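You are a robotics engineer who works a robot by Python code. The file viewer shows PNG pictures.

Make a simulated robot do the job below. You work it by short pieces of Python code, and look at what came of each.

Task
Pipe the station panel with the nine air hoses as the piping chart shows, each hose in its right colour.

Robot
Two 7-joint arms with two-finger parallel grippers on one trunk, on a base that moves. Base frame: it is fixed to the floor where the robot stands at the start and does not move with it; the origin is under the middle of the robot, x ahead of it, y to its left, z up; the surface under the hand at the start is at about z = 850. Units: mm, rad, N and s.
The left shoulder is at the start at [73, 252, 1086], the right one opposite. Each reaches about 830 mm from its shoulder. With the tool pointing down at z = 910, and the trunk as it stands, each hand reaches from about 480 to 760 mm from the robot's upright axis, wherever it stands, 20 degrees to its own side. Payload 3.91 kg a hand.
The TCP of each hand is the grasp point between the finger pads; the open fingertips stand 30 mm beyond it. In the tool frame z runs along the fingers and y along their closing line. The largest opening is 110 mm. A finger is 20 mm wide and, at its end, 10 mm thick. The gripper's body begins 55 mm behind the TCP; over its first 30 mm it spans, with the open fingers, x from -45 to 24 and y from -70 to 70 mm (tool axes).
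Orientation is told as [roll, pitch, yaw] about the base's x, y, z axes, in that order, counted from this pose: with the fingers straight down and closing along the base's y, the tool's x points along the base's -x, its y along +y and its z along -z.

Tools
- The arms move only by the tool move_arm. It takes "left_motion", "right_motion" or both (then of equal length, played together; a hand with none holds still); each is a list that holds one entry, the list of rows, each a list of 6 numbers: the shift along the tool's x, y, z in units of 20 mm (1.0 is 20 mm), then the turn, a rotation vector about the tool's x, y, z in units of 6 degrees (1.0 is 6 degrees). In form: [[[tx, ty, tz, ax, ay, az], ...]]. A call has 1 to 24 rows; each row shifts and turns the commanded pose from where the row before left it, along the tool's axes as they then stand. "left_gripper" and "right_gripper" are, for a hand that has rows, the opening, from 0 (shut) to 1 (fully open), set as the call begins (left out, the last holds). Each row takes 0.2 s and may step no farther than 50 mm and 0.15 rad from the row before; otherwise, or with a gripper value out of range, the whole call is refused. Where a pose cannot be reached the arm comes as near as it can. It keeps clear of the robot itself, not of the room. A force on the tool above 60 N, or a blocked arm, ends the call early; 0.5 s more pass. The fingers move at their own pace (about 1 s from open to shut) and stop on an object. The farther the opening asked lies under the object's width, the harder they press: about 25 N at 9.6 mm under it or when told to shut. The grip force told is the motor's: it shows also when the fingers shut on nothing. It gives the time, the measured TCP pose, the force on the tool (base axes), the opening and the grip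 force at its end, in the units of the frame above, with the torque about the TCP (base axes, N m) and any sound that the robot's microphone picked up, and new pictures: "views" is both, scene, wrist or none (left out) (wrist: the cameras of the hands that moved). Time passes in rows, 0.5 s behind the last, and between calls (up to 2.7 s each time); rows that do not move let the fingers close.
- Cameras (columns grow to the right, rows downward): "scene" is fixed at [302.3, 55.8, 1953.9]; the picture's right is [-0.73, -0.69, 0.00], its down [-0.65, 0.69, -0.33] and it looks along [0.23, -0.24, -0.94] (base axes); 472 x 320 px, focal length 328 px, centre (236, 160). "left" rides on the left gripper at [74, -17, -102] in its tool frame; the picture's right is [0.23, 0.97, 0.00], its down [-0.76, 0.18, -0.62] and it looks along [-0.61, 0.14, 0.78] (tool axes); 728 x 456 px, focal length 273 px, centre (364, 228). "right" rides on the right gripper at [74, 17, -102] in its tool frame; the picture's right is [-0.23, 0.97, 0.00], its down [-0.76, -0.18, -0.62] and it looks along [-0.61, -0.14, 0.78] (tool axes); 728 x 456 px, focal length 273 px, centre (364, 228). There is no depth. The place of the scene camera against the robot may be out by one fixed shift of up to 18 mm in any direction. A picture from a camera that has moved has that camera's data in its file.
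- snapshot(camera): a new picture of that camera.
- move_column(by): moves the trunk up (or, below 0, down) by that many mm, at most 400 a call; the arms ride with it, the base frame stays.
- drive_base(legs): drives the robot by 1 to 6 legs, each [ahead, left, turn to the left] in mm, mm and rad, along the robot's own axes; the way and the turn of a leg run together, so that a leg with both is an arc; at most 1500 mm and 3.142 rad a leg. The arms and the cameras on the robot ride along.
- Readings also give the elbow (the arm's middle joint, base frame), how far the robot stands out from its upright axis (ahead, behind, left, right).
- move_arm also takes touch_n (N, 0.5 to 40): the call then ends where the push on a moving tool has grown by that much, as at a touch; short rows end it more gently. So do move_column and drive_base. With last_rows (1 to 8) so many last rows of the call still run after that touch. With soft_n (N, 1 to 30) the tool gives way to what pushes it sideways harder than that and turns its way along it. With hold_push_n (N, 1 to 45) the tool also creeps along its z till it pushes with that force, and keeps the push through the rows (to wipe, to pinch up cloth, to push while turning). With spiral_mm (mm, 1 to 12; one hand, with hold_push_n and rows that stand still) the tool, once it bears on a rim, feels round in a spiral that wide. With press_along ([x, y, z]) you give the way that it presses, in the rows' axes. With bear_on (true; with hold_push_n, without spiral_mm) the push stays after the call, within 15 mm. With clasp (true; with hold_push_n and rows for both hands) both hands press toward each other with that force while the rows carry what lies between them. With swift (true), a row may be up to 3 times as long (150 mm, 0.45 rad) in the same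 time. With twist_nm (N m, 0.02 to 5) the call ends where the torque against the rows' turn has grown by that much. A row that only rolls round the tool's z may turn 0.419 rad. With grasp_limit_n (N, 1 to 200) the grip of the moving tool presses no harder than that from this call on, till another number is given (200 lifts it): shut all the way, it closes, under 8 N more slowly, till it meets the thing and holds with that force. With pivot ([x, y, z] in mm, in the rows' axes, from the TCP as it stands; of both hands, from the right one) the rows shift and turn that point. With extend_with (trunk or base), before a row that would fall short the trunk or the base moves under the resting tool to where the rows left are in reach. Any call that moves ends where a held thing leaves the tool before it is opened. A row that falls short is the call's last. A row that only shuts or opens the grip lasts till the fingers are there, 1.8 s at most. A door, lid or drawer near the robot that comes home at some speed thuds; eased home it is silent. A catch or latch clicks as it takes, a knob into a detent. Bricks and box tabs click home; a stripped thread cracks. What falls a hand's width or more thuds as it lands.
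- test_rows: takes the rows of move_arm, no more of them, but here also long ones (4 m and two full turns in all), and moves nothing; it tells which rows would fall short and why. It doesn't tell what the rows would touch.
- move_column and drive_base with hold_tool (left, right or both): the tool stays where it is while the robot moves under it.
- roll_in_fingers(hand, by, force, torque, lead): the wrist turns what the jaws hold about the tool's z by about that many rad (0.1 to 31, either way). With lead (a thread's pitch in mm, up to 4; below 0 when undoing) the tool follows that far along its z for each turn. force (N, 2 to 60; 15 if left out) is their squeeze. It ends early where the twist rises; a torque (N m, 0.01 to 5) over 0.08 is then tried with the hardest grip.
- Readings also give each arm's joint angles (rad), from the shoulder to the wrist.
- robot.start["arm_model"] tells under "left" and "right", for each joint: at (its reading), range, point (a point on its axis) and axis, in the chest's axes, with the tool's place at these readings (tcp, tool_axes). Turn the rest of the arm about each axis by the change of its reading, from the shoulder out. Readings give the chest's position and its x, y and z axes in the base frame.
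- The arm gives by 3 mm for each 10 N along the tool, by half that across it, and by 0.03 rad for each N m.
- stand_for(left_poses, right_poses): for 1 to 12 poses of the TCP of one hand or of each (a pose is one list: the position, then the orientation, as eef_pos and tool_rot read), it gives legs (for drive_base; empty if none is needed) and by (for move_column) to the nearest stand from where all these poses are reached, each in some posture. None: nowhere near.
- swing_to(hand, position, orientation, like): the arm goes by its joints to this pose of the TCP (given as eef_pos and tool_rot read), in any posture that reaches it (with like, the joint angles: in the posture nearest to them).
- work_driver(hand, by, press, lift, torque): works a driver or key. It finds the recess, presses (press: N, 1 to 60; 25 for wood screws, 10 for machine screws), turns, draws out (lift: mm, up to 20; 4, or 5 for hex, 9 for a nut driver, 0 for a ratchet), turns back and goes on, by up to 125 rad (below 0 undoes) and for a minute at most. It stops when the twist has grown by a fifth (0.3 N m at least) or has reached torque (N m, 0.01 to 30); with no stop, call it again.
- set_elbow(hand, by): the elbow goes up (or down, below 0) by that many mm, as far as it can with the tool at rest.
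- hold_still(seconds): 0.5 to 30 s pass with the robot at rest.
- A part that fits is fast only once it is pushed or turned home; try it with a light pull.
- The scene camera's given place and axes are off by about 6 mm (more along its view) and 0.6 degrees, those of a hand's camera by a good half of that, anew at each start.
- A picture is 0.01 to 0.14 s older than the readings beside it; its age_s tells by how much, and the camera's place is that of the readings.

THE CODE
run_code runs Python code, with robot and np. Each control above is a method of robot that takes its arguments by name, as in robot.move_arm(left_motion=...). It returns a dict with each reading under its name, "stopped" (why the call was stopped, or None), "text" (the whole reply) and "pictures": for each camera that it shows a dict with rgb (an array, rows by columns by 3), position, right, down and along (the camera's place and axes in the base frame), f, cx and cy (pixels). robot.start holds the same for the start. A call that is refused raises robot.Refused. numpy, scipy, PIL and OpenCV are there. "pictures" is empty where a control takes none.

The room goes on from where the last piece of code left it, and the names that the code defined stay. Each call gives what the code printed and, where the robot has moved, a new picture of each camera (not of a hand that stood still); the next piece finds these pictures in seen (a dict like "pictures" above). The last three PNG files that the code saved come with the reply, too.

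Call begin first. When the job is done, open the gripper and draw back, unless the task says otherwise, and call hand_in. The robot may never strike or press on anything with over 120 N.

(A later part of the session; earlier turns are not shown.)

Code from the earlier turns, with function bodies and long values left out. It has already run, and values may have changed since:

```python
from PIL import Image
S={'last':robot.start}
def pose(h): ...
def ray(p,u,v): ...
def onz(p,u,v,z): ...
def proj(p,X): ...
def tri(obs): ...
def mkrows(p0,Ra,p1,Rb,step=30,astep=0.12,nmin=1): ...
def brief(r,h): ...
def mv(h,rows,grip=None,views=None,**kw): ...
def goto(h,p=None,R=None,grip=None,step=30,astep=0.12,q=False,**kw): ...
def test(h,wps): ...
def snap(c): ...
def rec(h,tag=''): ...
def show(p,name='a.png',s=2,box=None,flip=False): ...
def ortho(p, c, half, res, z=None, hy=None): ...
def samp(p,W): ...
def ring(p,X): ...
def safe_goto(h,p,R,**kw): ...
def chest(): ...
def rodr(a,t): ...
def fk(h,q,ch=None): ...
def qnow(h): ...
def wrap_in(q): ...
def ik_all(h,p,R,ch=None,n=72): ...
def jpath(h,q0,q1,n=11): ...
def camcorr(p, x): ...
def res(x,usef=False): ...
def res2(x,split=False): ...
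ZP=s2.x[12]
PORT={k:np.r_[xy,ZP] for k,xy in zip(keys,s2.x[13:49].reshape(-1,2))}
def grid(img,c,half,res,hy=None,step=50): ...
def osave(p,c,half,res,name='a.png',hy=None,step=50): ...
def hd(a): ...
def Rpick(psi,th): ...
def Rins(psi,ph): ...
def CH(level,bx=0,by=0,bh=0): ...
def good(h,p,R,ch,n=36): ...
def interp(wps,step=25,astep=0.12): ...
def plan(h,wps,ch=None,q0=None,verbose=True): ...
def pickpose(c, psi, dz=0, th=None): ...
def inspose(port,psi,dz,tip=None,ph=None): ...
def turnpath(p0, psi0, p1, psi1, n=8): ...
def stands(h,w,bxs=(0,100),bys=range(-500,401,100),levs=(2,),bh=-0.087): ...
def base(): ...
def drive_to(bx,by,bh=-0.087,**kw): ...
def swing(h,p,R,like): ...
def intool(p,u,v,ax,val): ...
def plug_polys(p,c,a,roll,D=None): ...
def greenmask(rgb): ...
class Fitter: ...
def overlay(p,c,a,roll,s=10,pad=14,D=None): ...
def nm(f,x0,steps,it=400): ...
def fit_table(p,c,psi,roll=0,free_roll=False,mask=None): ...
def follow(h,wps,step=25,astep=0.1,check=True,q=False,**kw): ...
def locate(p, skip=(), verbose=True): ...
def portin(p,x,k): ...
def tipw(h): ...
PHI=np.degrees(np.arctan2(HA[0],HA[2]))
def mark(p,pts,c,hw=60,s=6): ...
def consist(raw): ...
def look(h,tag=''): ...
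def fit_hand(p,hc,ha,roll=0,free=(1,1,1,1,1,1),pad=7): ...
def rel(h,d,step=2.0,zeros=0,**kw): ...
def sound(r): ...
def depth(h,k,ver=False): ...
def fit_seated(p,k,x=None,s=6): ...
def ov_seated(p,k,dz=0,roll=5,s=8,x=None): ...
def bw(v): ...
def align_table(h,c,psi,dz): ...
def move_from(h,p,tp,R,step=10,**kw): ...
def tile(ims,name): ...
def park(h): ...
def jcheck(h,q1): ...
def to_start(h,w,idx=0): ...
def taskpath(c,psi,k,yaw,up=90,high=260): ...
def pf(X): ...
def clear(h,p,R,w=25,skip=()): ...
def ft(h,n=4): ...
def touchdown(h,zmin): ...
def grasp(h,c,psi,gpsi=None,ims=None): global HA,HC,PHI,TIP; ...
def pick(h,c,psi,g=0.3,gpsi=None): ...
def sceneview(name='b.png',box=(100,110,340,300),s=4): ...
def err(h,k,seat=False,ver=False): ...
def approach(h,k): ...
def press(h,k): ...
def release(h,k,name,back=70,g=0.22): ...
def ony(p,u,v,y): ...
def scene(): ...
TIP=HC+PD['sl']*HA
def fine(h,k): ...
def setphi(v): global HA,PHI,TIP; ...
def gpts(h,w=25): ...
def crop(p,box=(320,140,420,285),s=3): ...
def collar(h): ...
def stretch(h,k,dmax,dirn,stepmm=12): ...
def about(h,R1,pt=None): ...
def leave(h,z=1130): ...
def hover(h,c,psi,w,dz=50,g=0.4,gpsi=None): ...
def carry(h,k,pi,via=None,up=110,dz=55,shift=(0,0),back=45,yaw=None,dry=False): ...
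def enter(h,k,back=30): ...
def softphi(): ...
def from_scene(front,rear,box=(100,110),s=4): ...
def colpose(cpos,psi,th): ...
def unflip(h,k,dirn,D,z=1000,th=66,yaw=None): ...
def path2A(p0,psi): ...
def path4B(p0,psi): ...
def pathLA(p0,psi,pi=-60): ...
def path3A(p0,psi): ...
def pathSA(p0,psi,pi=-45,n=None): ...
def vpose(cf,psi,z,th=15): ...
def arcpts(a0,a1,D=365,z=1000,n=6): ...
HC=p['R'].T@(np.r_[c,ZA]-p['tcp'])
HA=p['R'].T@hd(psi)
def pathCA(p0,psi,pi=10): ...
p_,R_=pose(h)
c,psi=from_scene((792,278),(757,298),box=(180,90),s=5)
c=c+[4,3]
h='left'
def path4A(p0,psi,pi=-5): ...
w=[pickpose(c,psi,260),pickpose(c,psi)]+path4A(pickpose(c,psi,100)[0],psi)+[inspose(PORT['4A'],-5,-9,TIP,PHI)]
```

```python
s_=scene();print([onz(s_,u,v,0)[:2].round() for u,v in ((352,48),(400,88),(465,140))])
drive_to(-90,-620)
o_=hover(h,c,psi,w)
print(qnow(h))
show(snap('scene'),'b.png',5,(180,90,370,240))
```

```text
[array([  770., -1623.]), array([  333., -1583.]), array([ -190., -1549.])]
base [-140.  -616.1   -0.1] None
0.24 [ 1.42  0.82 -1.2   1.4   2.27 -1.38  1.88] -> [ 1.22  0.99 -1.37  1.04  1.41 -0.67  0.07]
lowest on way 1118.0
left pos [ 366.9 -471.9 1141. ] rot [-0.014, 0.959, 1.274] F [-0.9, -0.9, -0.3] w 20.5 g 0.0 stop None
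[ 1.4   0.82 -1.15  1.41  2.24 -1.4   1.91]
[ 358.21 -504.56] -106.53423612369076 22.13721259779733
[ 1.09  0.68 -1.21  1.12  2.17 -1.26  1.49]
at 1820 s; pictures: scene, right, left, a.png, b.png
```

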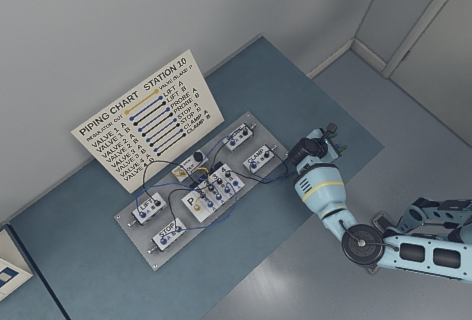

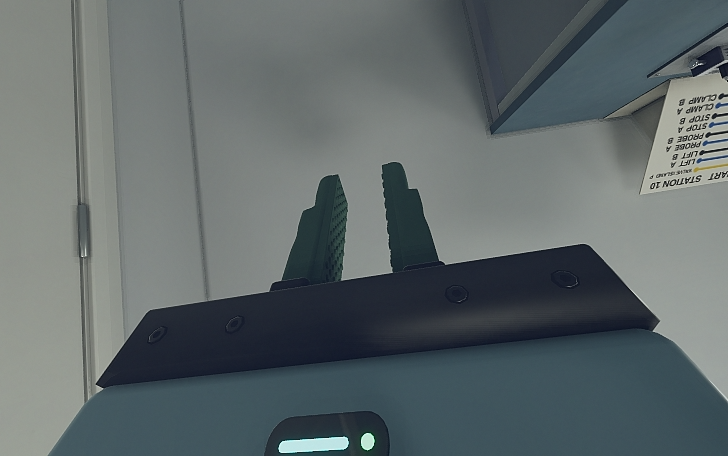

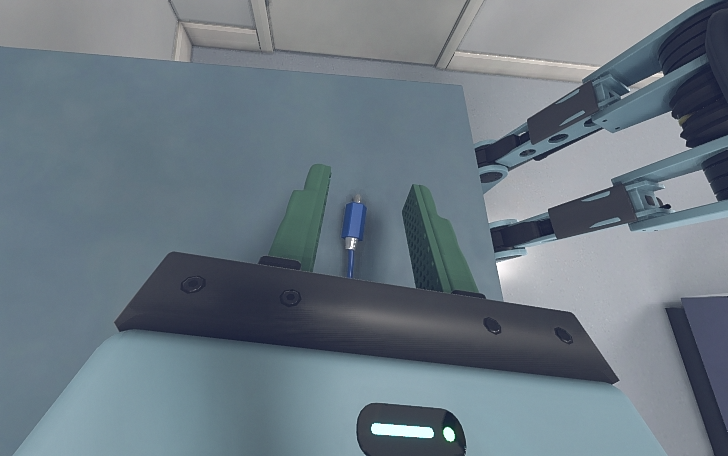

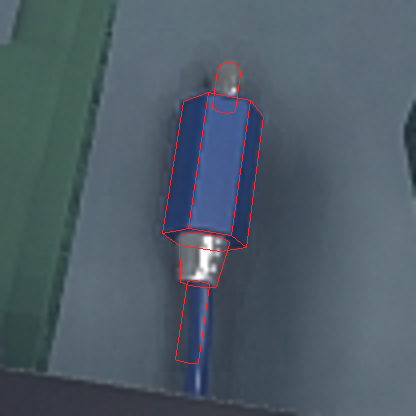

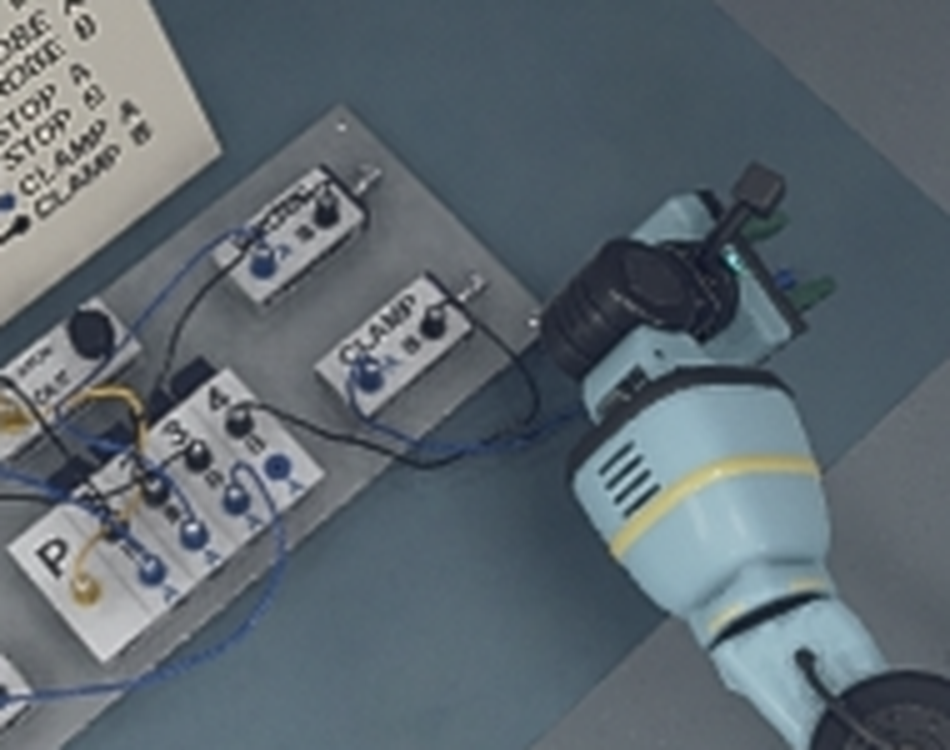

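```python
c,psi,_=o_
if pick(h,c,psi,g=0.28): softphi();print(PHI,TIP)
```

```text
fit [ 358.19 -504.56] -106.6 22.4 {'finger': (91.3, 'plate'), 'body': (20.3, 'table'), 'cam': (129.8, 'table')}
fit [ 357.89 -504.37] -106.4 24.2
touch [0.03, 0.72, 2.68] z 875.5 hc [ 4.78 -0.65 39.52] -106.1
width 14.3 24.8 HC [ 3.82 -0.25 40.14] [0.57 0.01 0.82]
in hand [ 3.52 -0.39 40.17 34.    1.18  3.75] 31.8 None
34.699952667077056 [ 9.02 -0.32 47.88]
at 1835 s; pictures: scene, left, a.png
```

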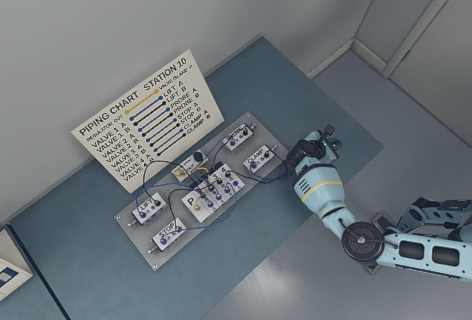

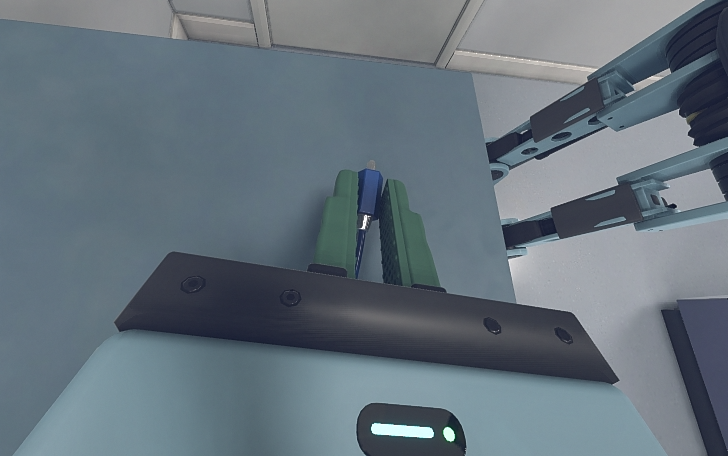

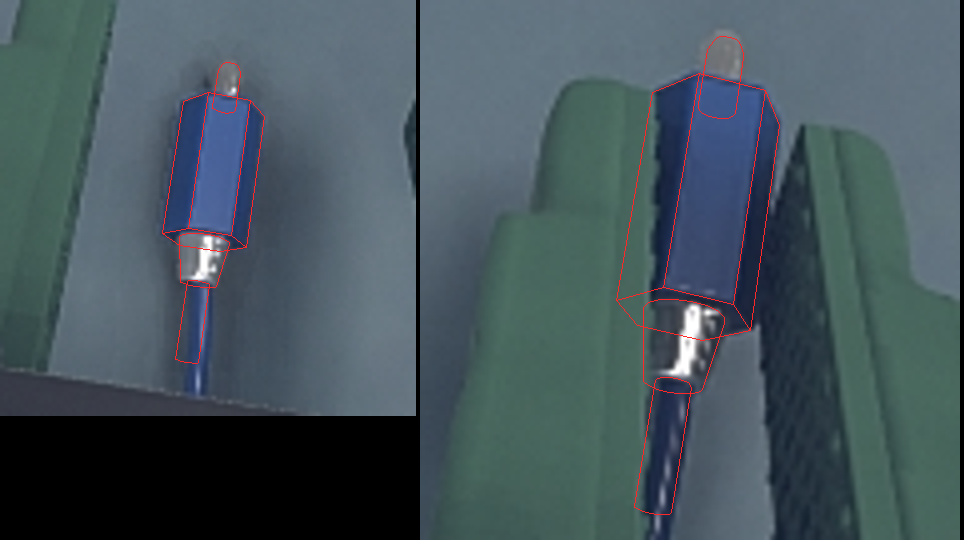

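```python
z=1000;dz=z-(ZP+34);a=-120;cp=PORT['CLAMPA']+hd(a)*np.sqrt(330**2-dz*dz);cp[2]=z
cp0=collar(h);print(np.linalg.norm(cp0-PORT['CLAMPA']-[0,0,34]));cp0[2]=985
r=follow(h,[colpose(cp0,psi,55),colpose(cp,-116,60)],touch_n=4)
if r is not None and not r['stopped']:stretch(h,'CLAMPA',370,hd(a),10)
show(snap('scene'),'b.png',5,(180,90,370,240))
```

```text
284.22209042859845
left pos [ 360.1 -507.4 1017.6] rot [-0.001, 1.044, 1.122] F [0.1, -0.9, 1.0] w 14.3 g 24.7 stop None
[ 0.09  0.22 -0.32] None 339.0
[-0.44  0.22  0.11] None 349.0
[-0.01  0.26 -0.19] None 358.0
[ 0.29  0.55 -0.41] None 368.0
at 1849 s; pictures: scene, left, a.png, b.png
```

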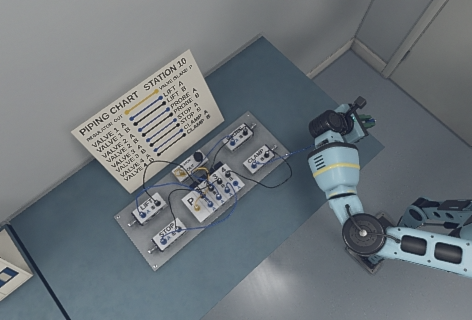

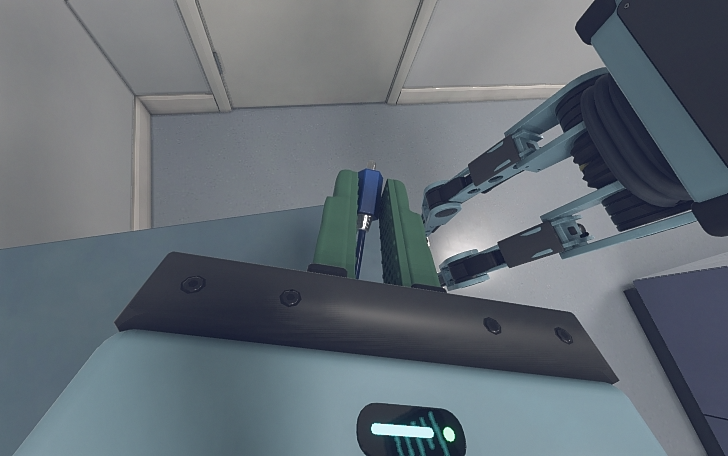

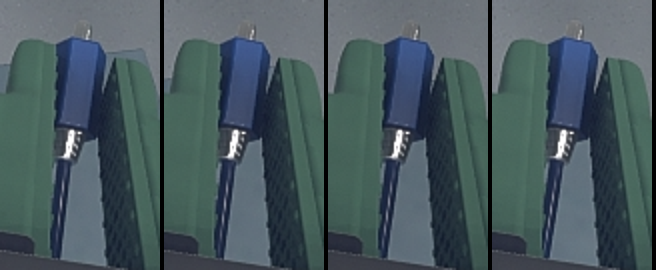

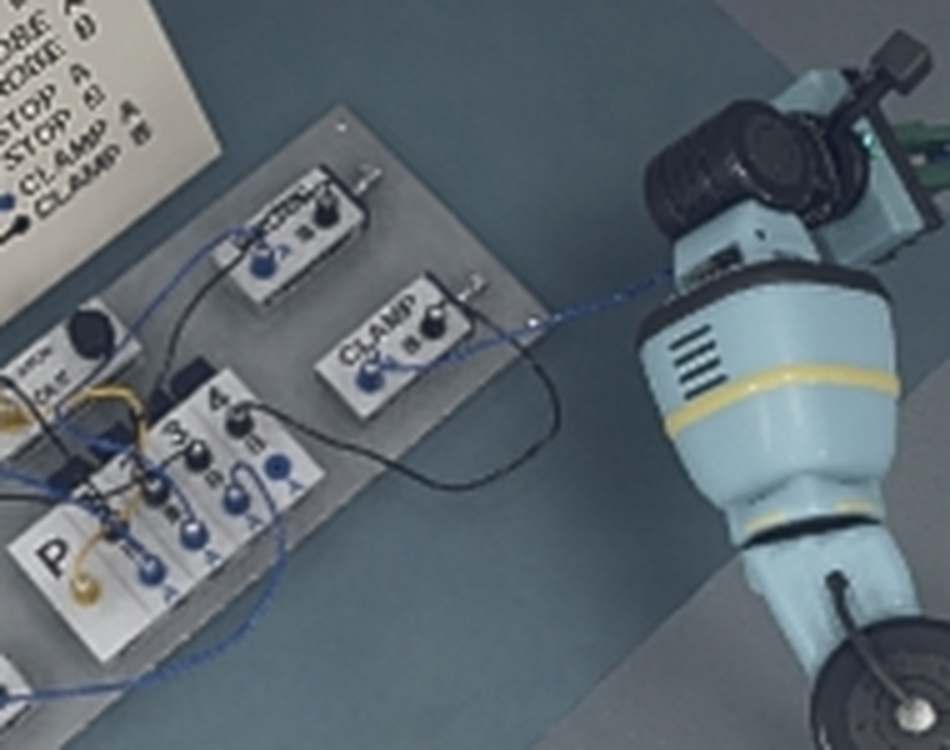

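```python
p_,R_=pose(h)
wa=turnpath(p_+[14,24,0],-116,np.array([345,-440,1035.]),50-64)
r=follow(h,wa,touch_n=4);print(qnow(h))
pi=-3
wb=[(np.array([295,-300,1045.]),Rins(18,35)),(np.array([310,-150,1055.]),Rins(-12,35)),(np.array([410,-110,1055.]),Rins(-15,35)),inspose(PORT['4A']-hd(pi)*35,pi,85,TIP,PHI)]
print([(float(b[0]),)+b[2:] for b in stands(h,[pose(h)]+wb+[inspose(PORT['4A'],pi,-9,TIP,PHI)],bxs=(-200,-150,-100),bys=range(-700,-299,100))[:5]])
show(snap('scene'),'b.png',5,(180,90,370,240))
```

```text
left pos [ 344.8 -439.4 1035.9] rot [-0.006, -0.604, 0.877] F [0.4, -0.1, 0.1] w 14.3 g 25.0 stop None
[ 1.7   0.6  -1.8   1.89  1.05 -1.75  2.27]
[(0.41, -150, -600, [1.9, 0.4, -2.0, 1.6, 1.2, -1.5, 2.2]), (0.37, -150, -500, [1.9, 0.1, -2.1, 1.4, 1.4, -1.5, 2.3]), (0.31, -100, -700, [1.9, 0.8, -2.0, 1.9, 1.1, -1.5, 2.2]), (0.22, -100, -600, [1.9, 0.4, -2.1, 1.8, 1.2, -1.5, 2.4]), (0.19, -100, -500, [1.9, 0.2, -2.1, 1.6, -1.8, 1.5, -0.7])]
at 1854 s; pictures: scene, left, b.png
```

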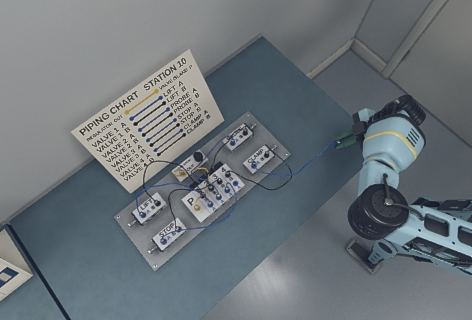

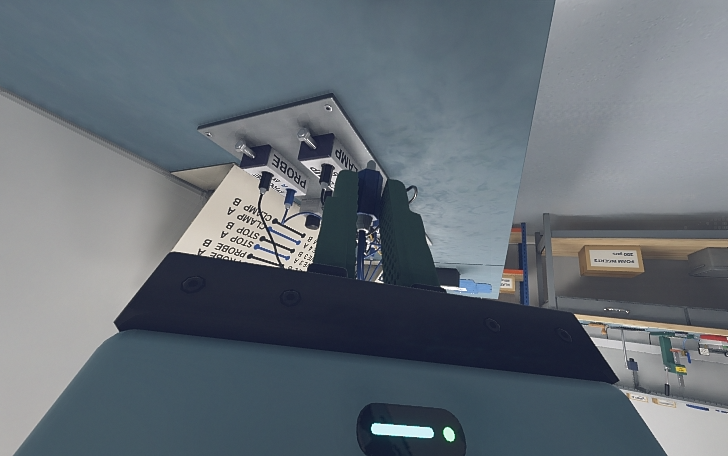

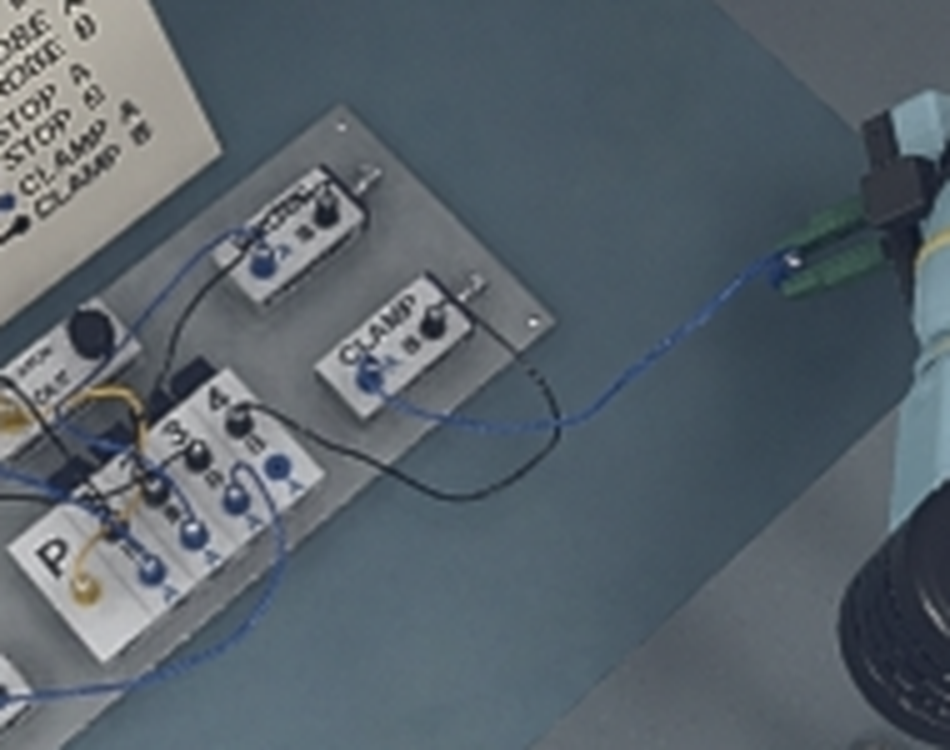

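```python
r=drive_to(-145,-590,hold_tool='left')
r=follow(h,wb[:2],touch_n=4);print(qnow(h))
show(snap('scene'),'b.png',5,(160,110,350,260))
```

```text
base [-194.4 -590.    -0.1] None
left pos [ 307.7 -151.3 1061.1] rot [0.001, -0.619, -0.206] F [-0.6, 0.4, 0.7] w 14.3 g 25.2 stop None
[ 1.76  1.49 -1.8   1.87  1.32 -0.84  0.36]
at 1869 s; pictures: scene, right, left, b.png
```

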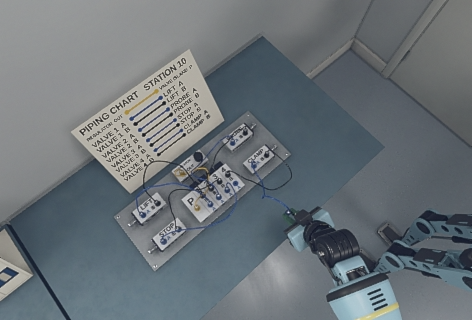

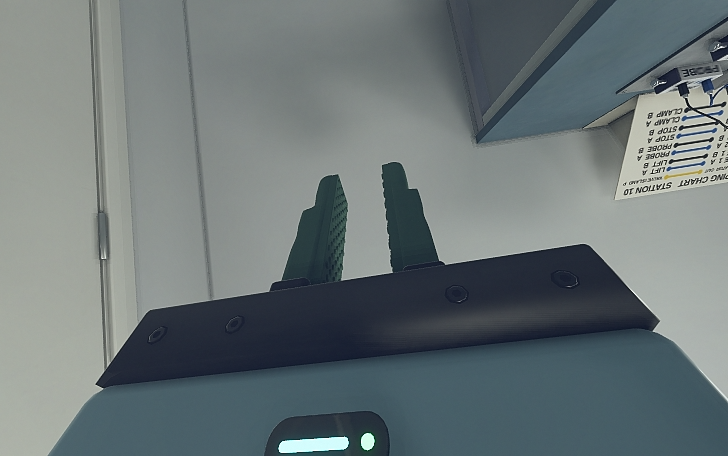

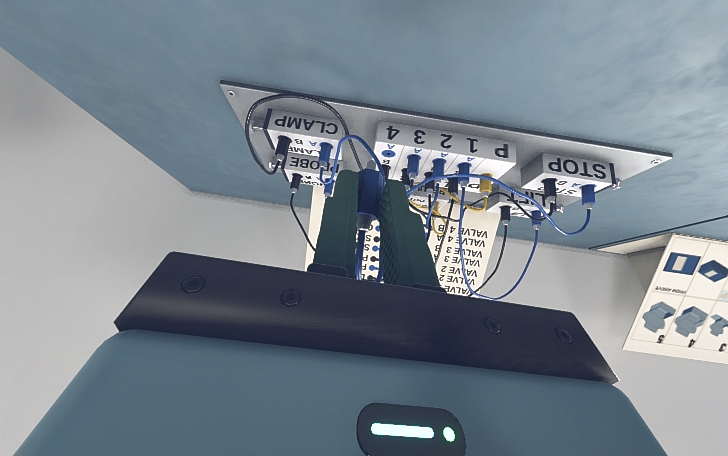

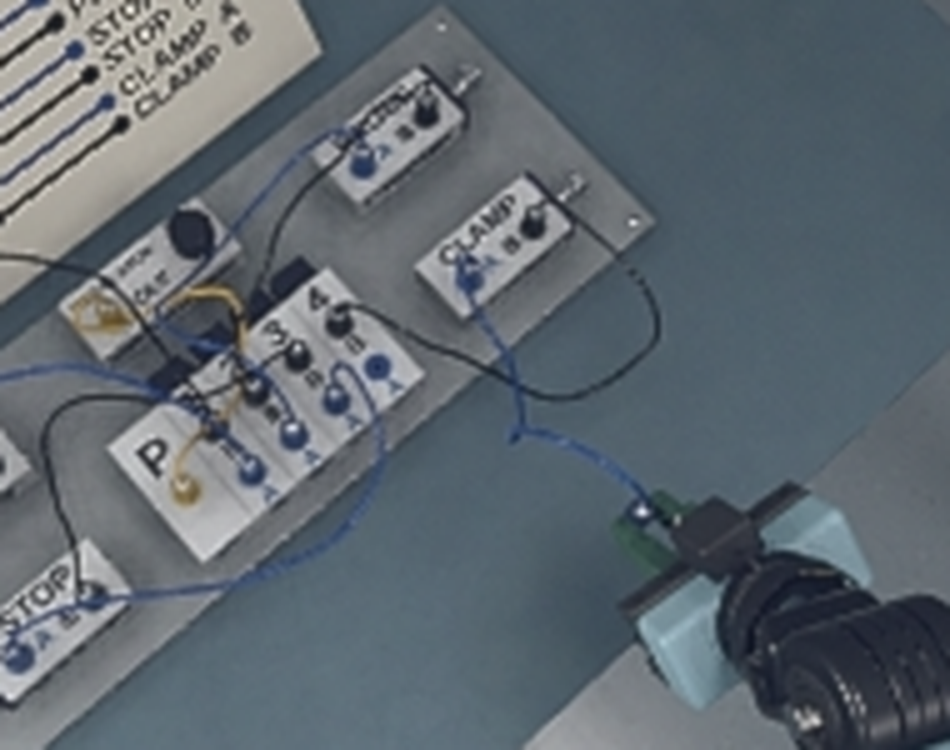

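```python
r=follow(h,[(np.array([365,-30,1065.]),Rins(-25,35))],touch_n=4)
ims=[look(h)['rgb'][::-1,::-1][130:400,150:560]]
r=follow(h,[(np.array([440,-60,1060.]),Rins(-25,35))],touch_n=4);print(qnow(h))
ims.append(look(h)['rgb'][::-1,::-1][130:400,150:560]);tile(ims,'a.png')
show(snap('scene'),'b.png',5,(160,110,350,260))
```

```text
left pos [ 366.   -29.6 1066.3] rot [-0.002, -0.611, -0.438] F [0.4, 0.8, -0.1] w 14.3 g 25.1 stop None
left pos [ 439.6  -58.9 1058.9] rot [-0.002, -0.611, -0.438] F [0.0, -0.2, -0.4] w 14.3 g 24.4 stop None
[ 1.69  1.05 -1.79  0.83  2.13 -0.93 -0.74]
at 1879 s; pictures: scene, left, a.png, b.png
```

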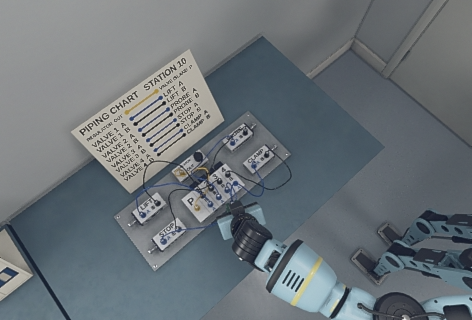

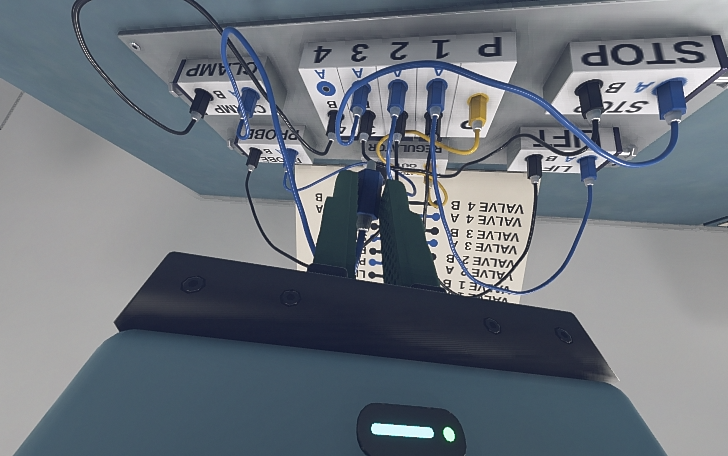

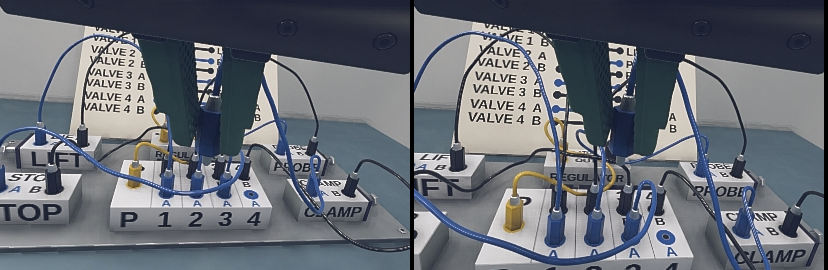

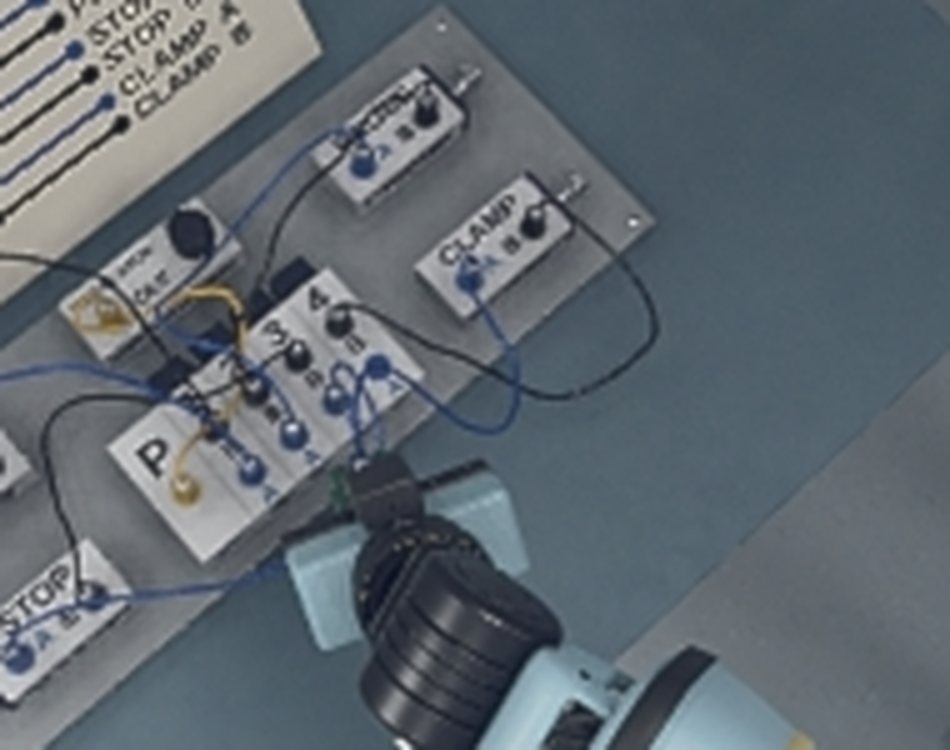

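```python
r=drive_to(-50,-500,hold_tool='left');print(qnow(h))
pi=6;S['pi']=pi
r=follow(h,[inspose(PORT['4A']-hd(pi)*22,pi,85,TIP,PHI),inspose(PORT['4A']-hd(pi)*18,pi,55,TIP,PHI)],step=12,touch_n=4);print(qnow(h))
p=look(h);x,f,im=fit_hand(p,HC,HA);print(x,f);Image.fromarray(im).save('a.png')
show(snap('scene'),'b.png',5,(160,110,350,260))
```

```text
base [ -92.7  -501.8    -0.09] None
[ 1.81  1.4  -1.87  1.66  1.65 -0.79 -0.12]
left pos [ 483.5 -148.4  998.2] rot [-0.004, -0.615, 0.102] F [0.6, -0.4, -0.7] w 14.3 g 24.6 stop None
[ 1.69  1.09 -1.9   1.72  0.95 -0.89  1.12]
[ 3.68 -0.67 41.06 37.35 -0.21 -8.24] 46.109622490010146
at 1889 s; pictures: scene, right, left, a.png, b.png
```

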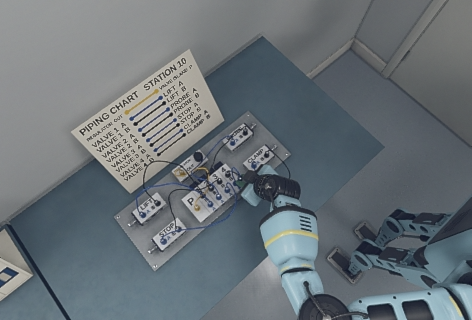

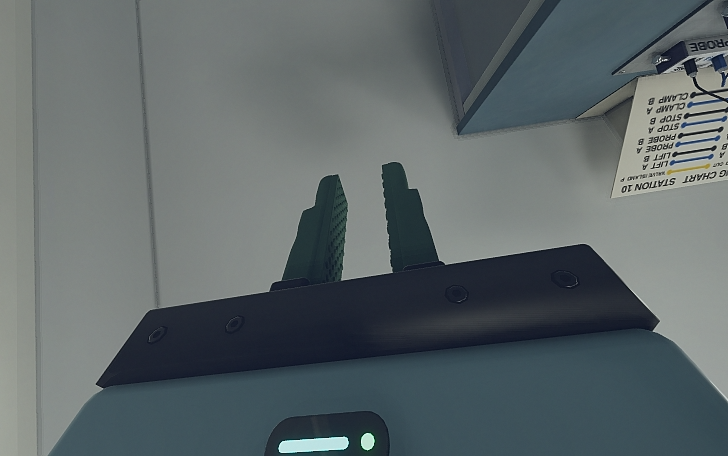

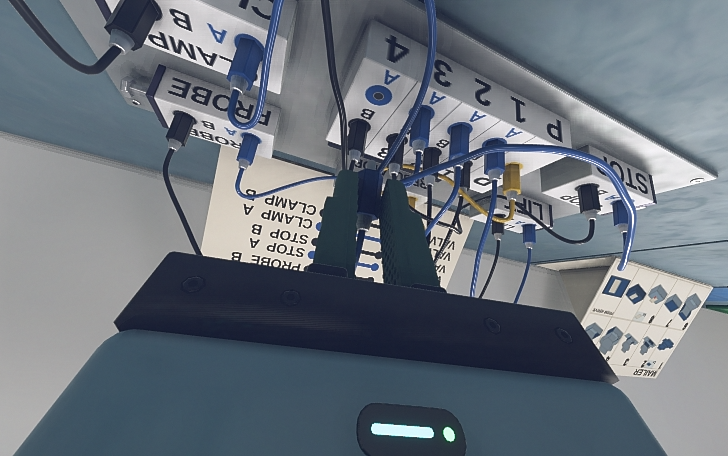

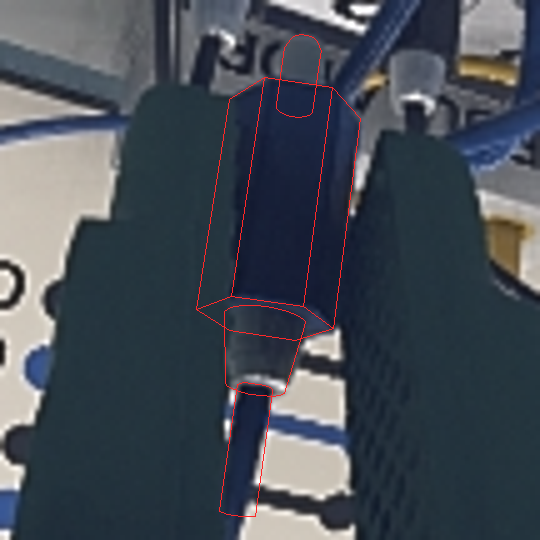

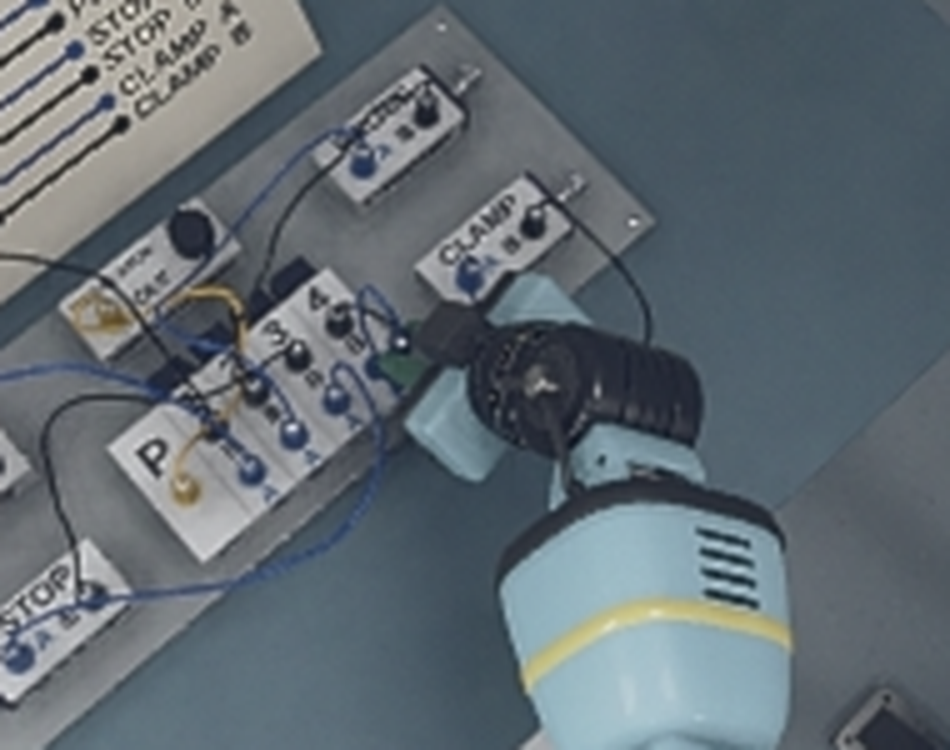

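```python
r=follow(h,[inspose(PORT['4A']-hd(pi)*22,pi,100,TIP,PHI),(np.array([440,-60,1060.]),Rins(-25,35)),(np.array([385,-70,1055.]),Rins(-25,35))],step=15,touch_n=4)
ims=[look(h)['rgb'][::-1,::-1][130:456,120:600]]
r=follow(h,[(np.array([385,-95,1000.]),Rins(-20,35))],step=12,touch_n=4);print(qnow(h))
ims.append(look(h)['rgb'][::-1,::-1][130:456,120:600]);tile(ims,'a.png')
show(snap('scene'),'b.png',5,(160,110,350,260))
```

```text
left pos [ 383.1  -71.3 1055.9] rot [0.001, -0.61, -0.43] F [1.1, 0.2, -0.1] w 14.3 g 24.4 stop None
left pos [383.  -94.2 998.8] rot [0.0, -0.609, -0.352] F [0.7, 0.4, -0.8] w 14.3 g 24.9 stop None
[ 1.66  1.49 -1.88  1.92  1.27 -0.67  0.3 ]
at 1901 s; pictures: scene, left, a.png, b.png
```

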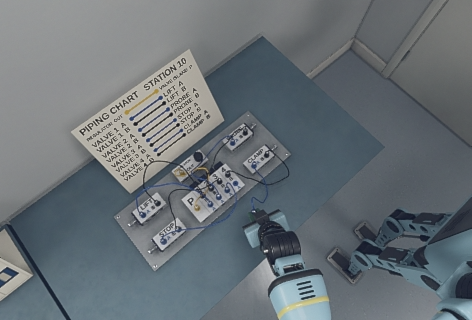

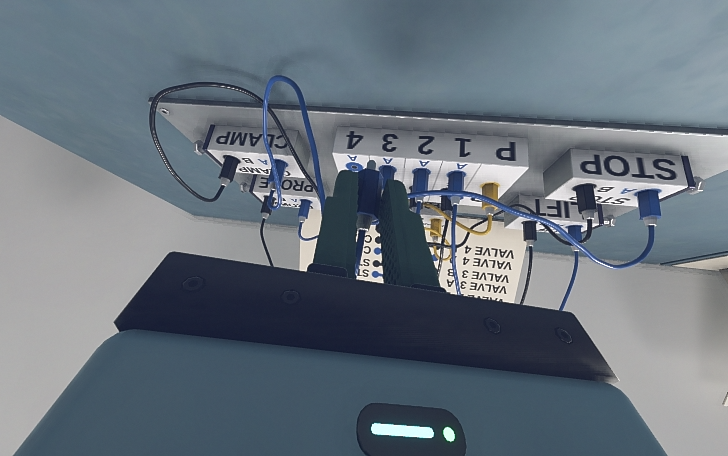

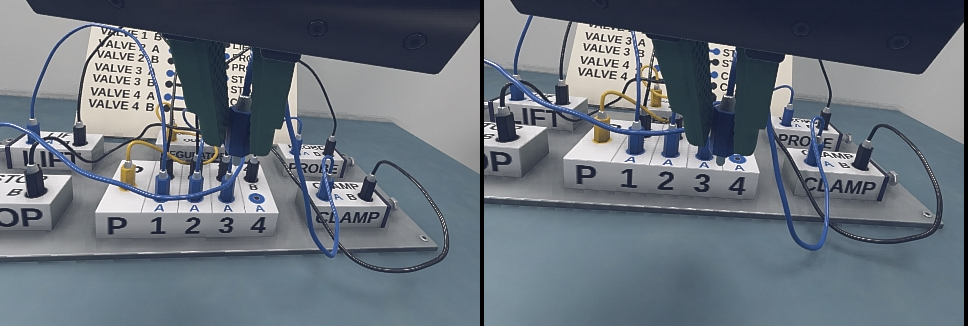

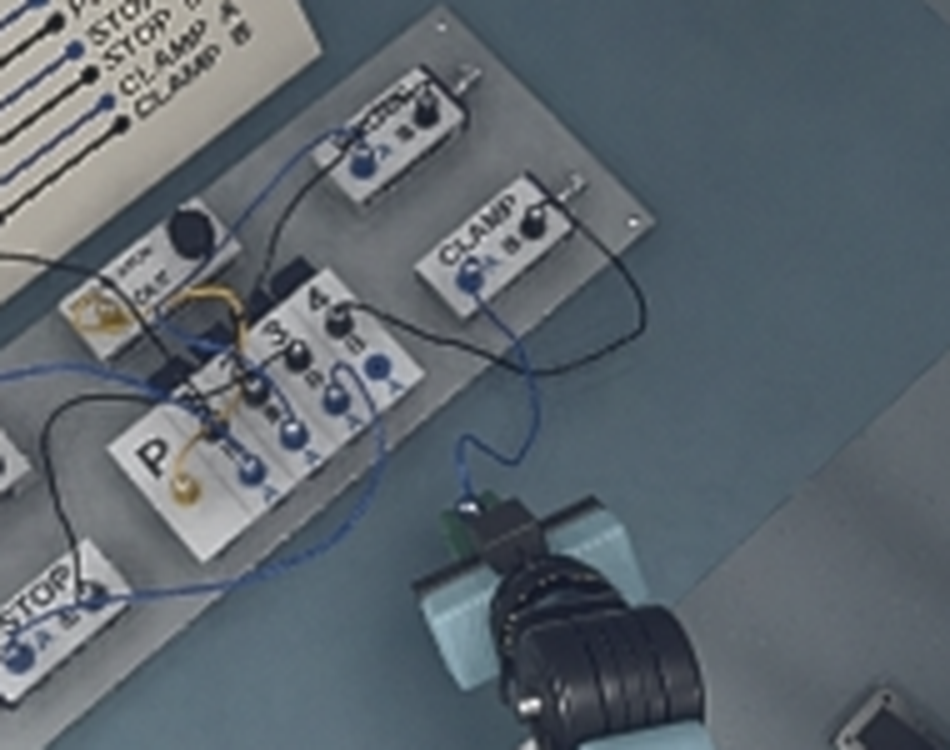

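```python
pi=-5;S['pi']=pi
def tp(x,y,a,dz):return inspose(np.array([x,y,ZP]),a,dz,TIP,PHI)
ims=[]
for wp in (tp(410,-118,-18,18),tp(452,-140,-12,16),tp(488,-143,-7,15)):
    print(min(clear(h,*wp,15).values()))
    r=follow(h,[wp],step=10,touch_n=4)
    ims.append(look(h)['rgb'][::-1,::-1][130:456,170:560])
    if r is None or r['stopped']:break
tile(ims,'a.png')
show(snap('scene'),'b.png',5,(160,110,350,260))
```

```text
(88.9, 'island')
left pos [ 393.3 -113.4  954.9] rot [-0.001, -0.607, -0.319] F [0.0, 0.0, 0.0] w 14.3 g 24.6 stop None
(54.3, 'plug3A')
left pos [ 430.7 -133.9  954.4] rot [-0.002, -0.606, -0.204] F [0.6, -0.3, -0.8] w 14.3 g 24.5 stop None
(21.6, 'plug3A')
left pos [ 469.5 -141.   952.1] rot [0.002, -0.608, -0.12] F [-0.6, -0.4, 0.2] w 14.3 g 24.5 stop None
at 1910 s; pictures: scene, left, a.png, b.png
```

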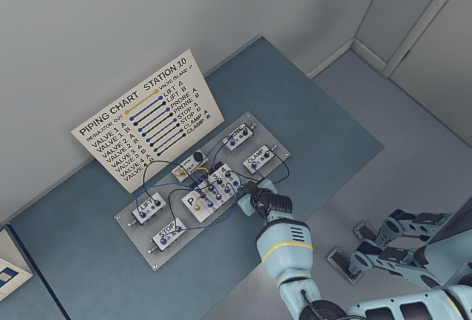

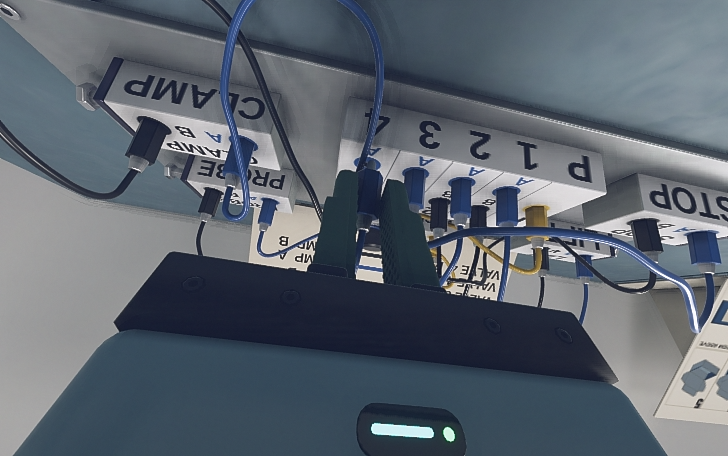

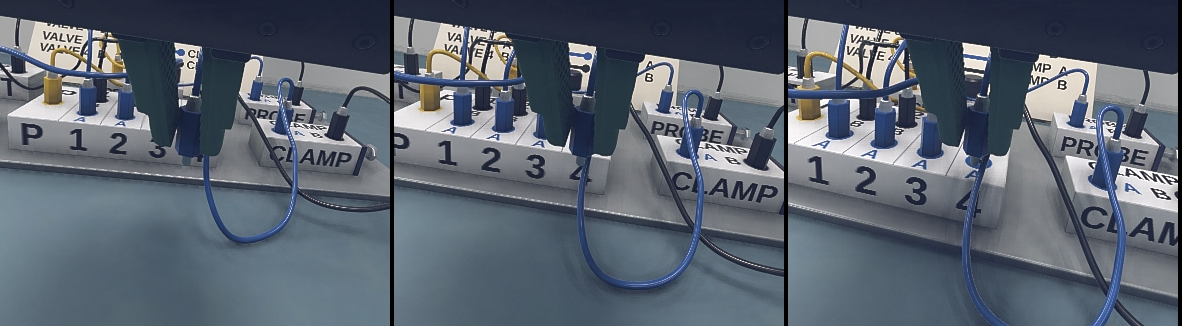

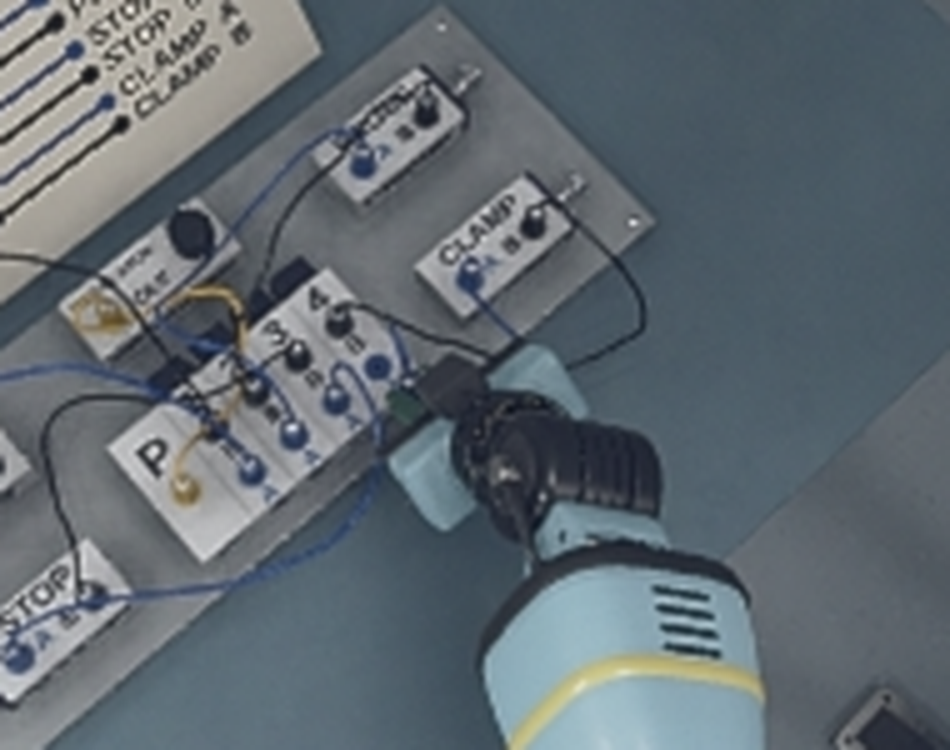

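```python
p=look(h);show(p,'a.png',7,(310,90,440,220),True)
```

```text
at 1910 s; pictures: scene, a.png
```

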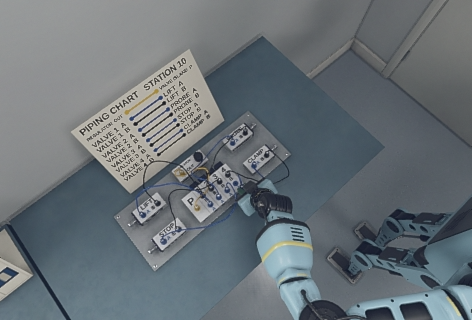

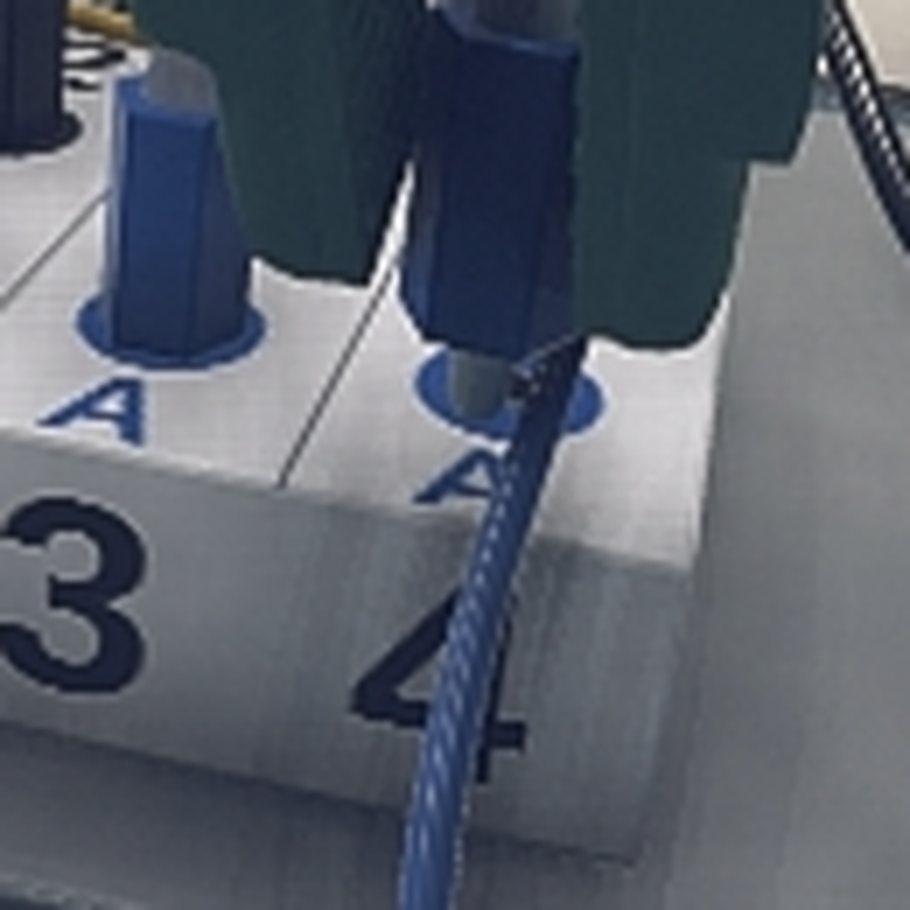

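```python
r=follow(h,[tp(452,-140,-12,18),tp(410,-118,-18,22),tp(395,-80,-15,100)],step=15,touch_n=4)
wl=[tp(410,0,0,105),tp(435,40,12,100)]
print(plan(h,[pose(h)]+wl,verbose=False) is not None)
r=follow(h,wl,step=12,touch_n=3);print(qnow(h))
cc=collar(h);print(cc,np.linalg.norm(cc-PORT['CLAMPA']-[0,0,34]))
show(snap('scene'),'b.png',5,(140,130,330,280))
```

```text
left pos [ 376.8  -74.  1037.3] rot [-0.004, -0.605, -0.262] F [0.6, 0.1, -0.9] w 14.3 g 25.6 stop None
True
left pos [ 415.7   36.3 1037.1] rot [0.004, -0.609, 0.203] F [0.1, -0.2, 0.7] w 14.3 g 25.6 stop None
[ 1.69  1.5  -1.79  1.7   1.17 -0.86  0.67]
[ 435.19   40.04 1036.06] 304.1038121957513
at 1923 s; pictures: scene, left, b.png
```

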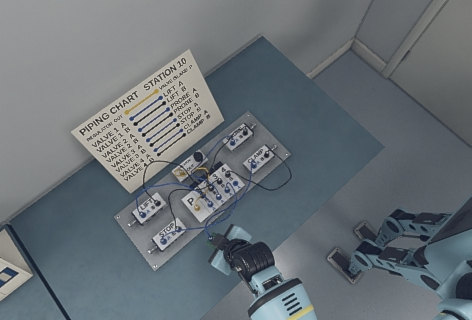

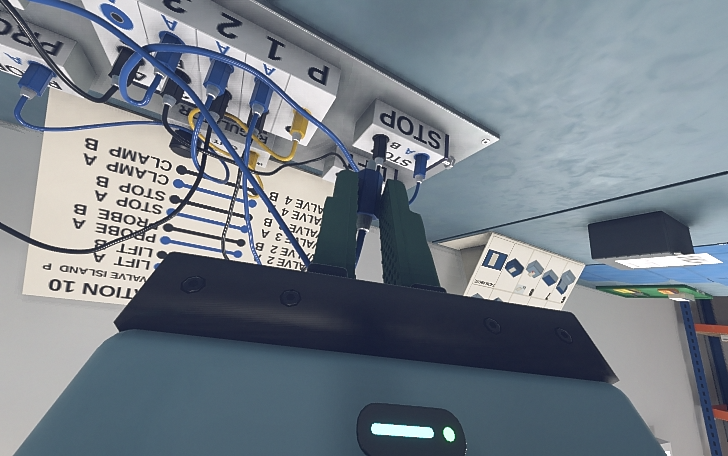

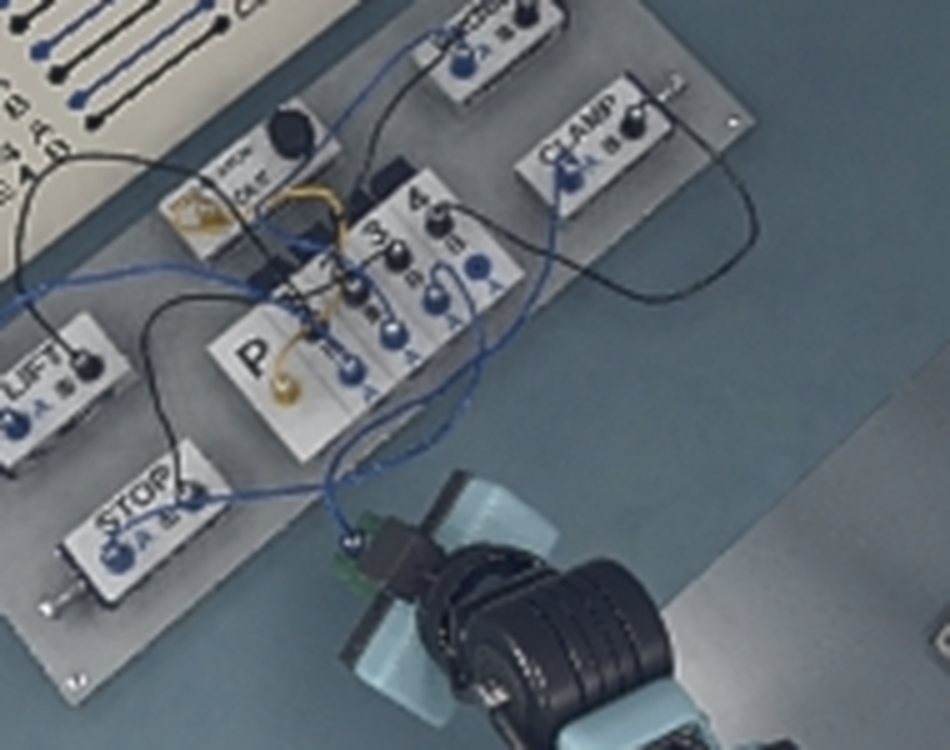

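```python
r=follow(h,[tp(440,50,28,100)],step=8,touch_n=3)
stretch(h,'CLAMPA',350,hd(103),10)
show(snap('scene'),'b.png',5,(140,130,330,280))
```

```text
left pos [ 422.5   40.6 1038.8] rot [0.002, -0.606, 0.494] F [-1.7, -0.4, 0.0] w 14.3 g 25.2 stop None
[-0.18  0.26 -0.29] None 321.0
[0.22 0.17 0.07] None 331.0
[ 0.01 -0.28 -0.35] None 340.0
[ 0.2  -0.05 -0.41] None 350.0
at 1933 s; pictures: scene, right, left, a.png, b.png
```

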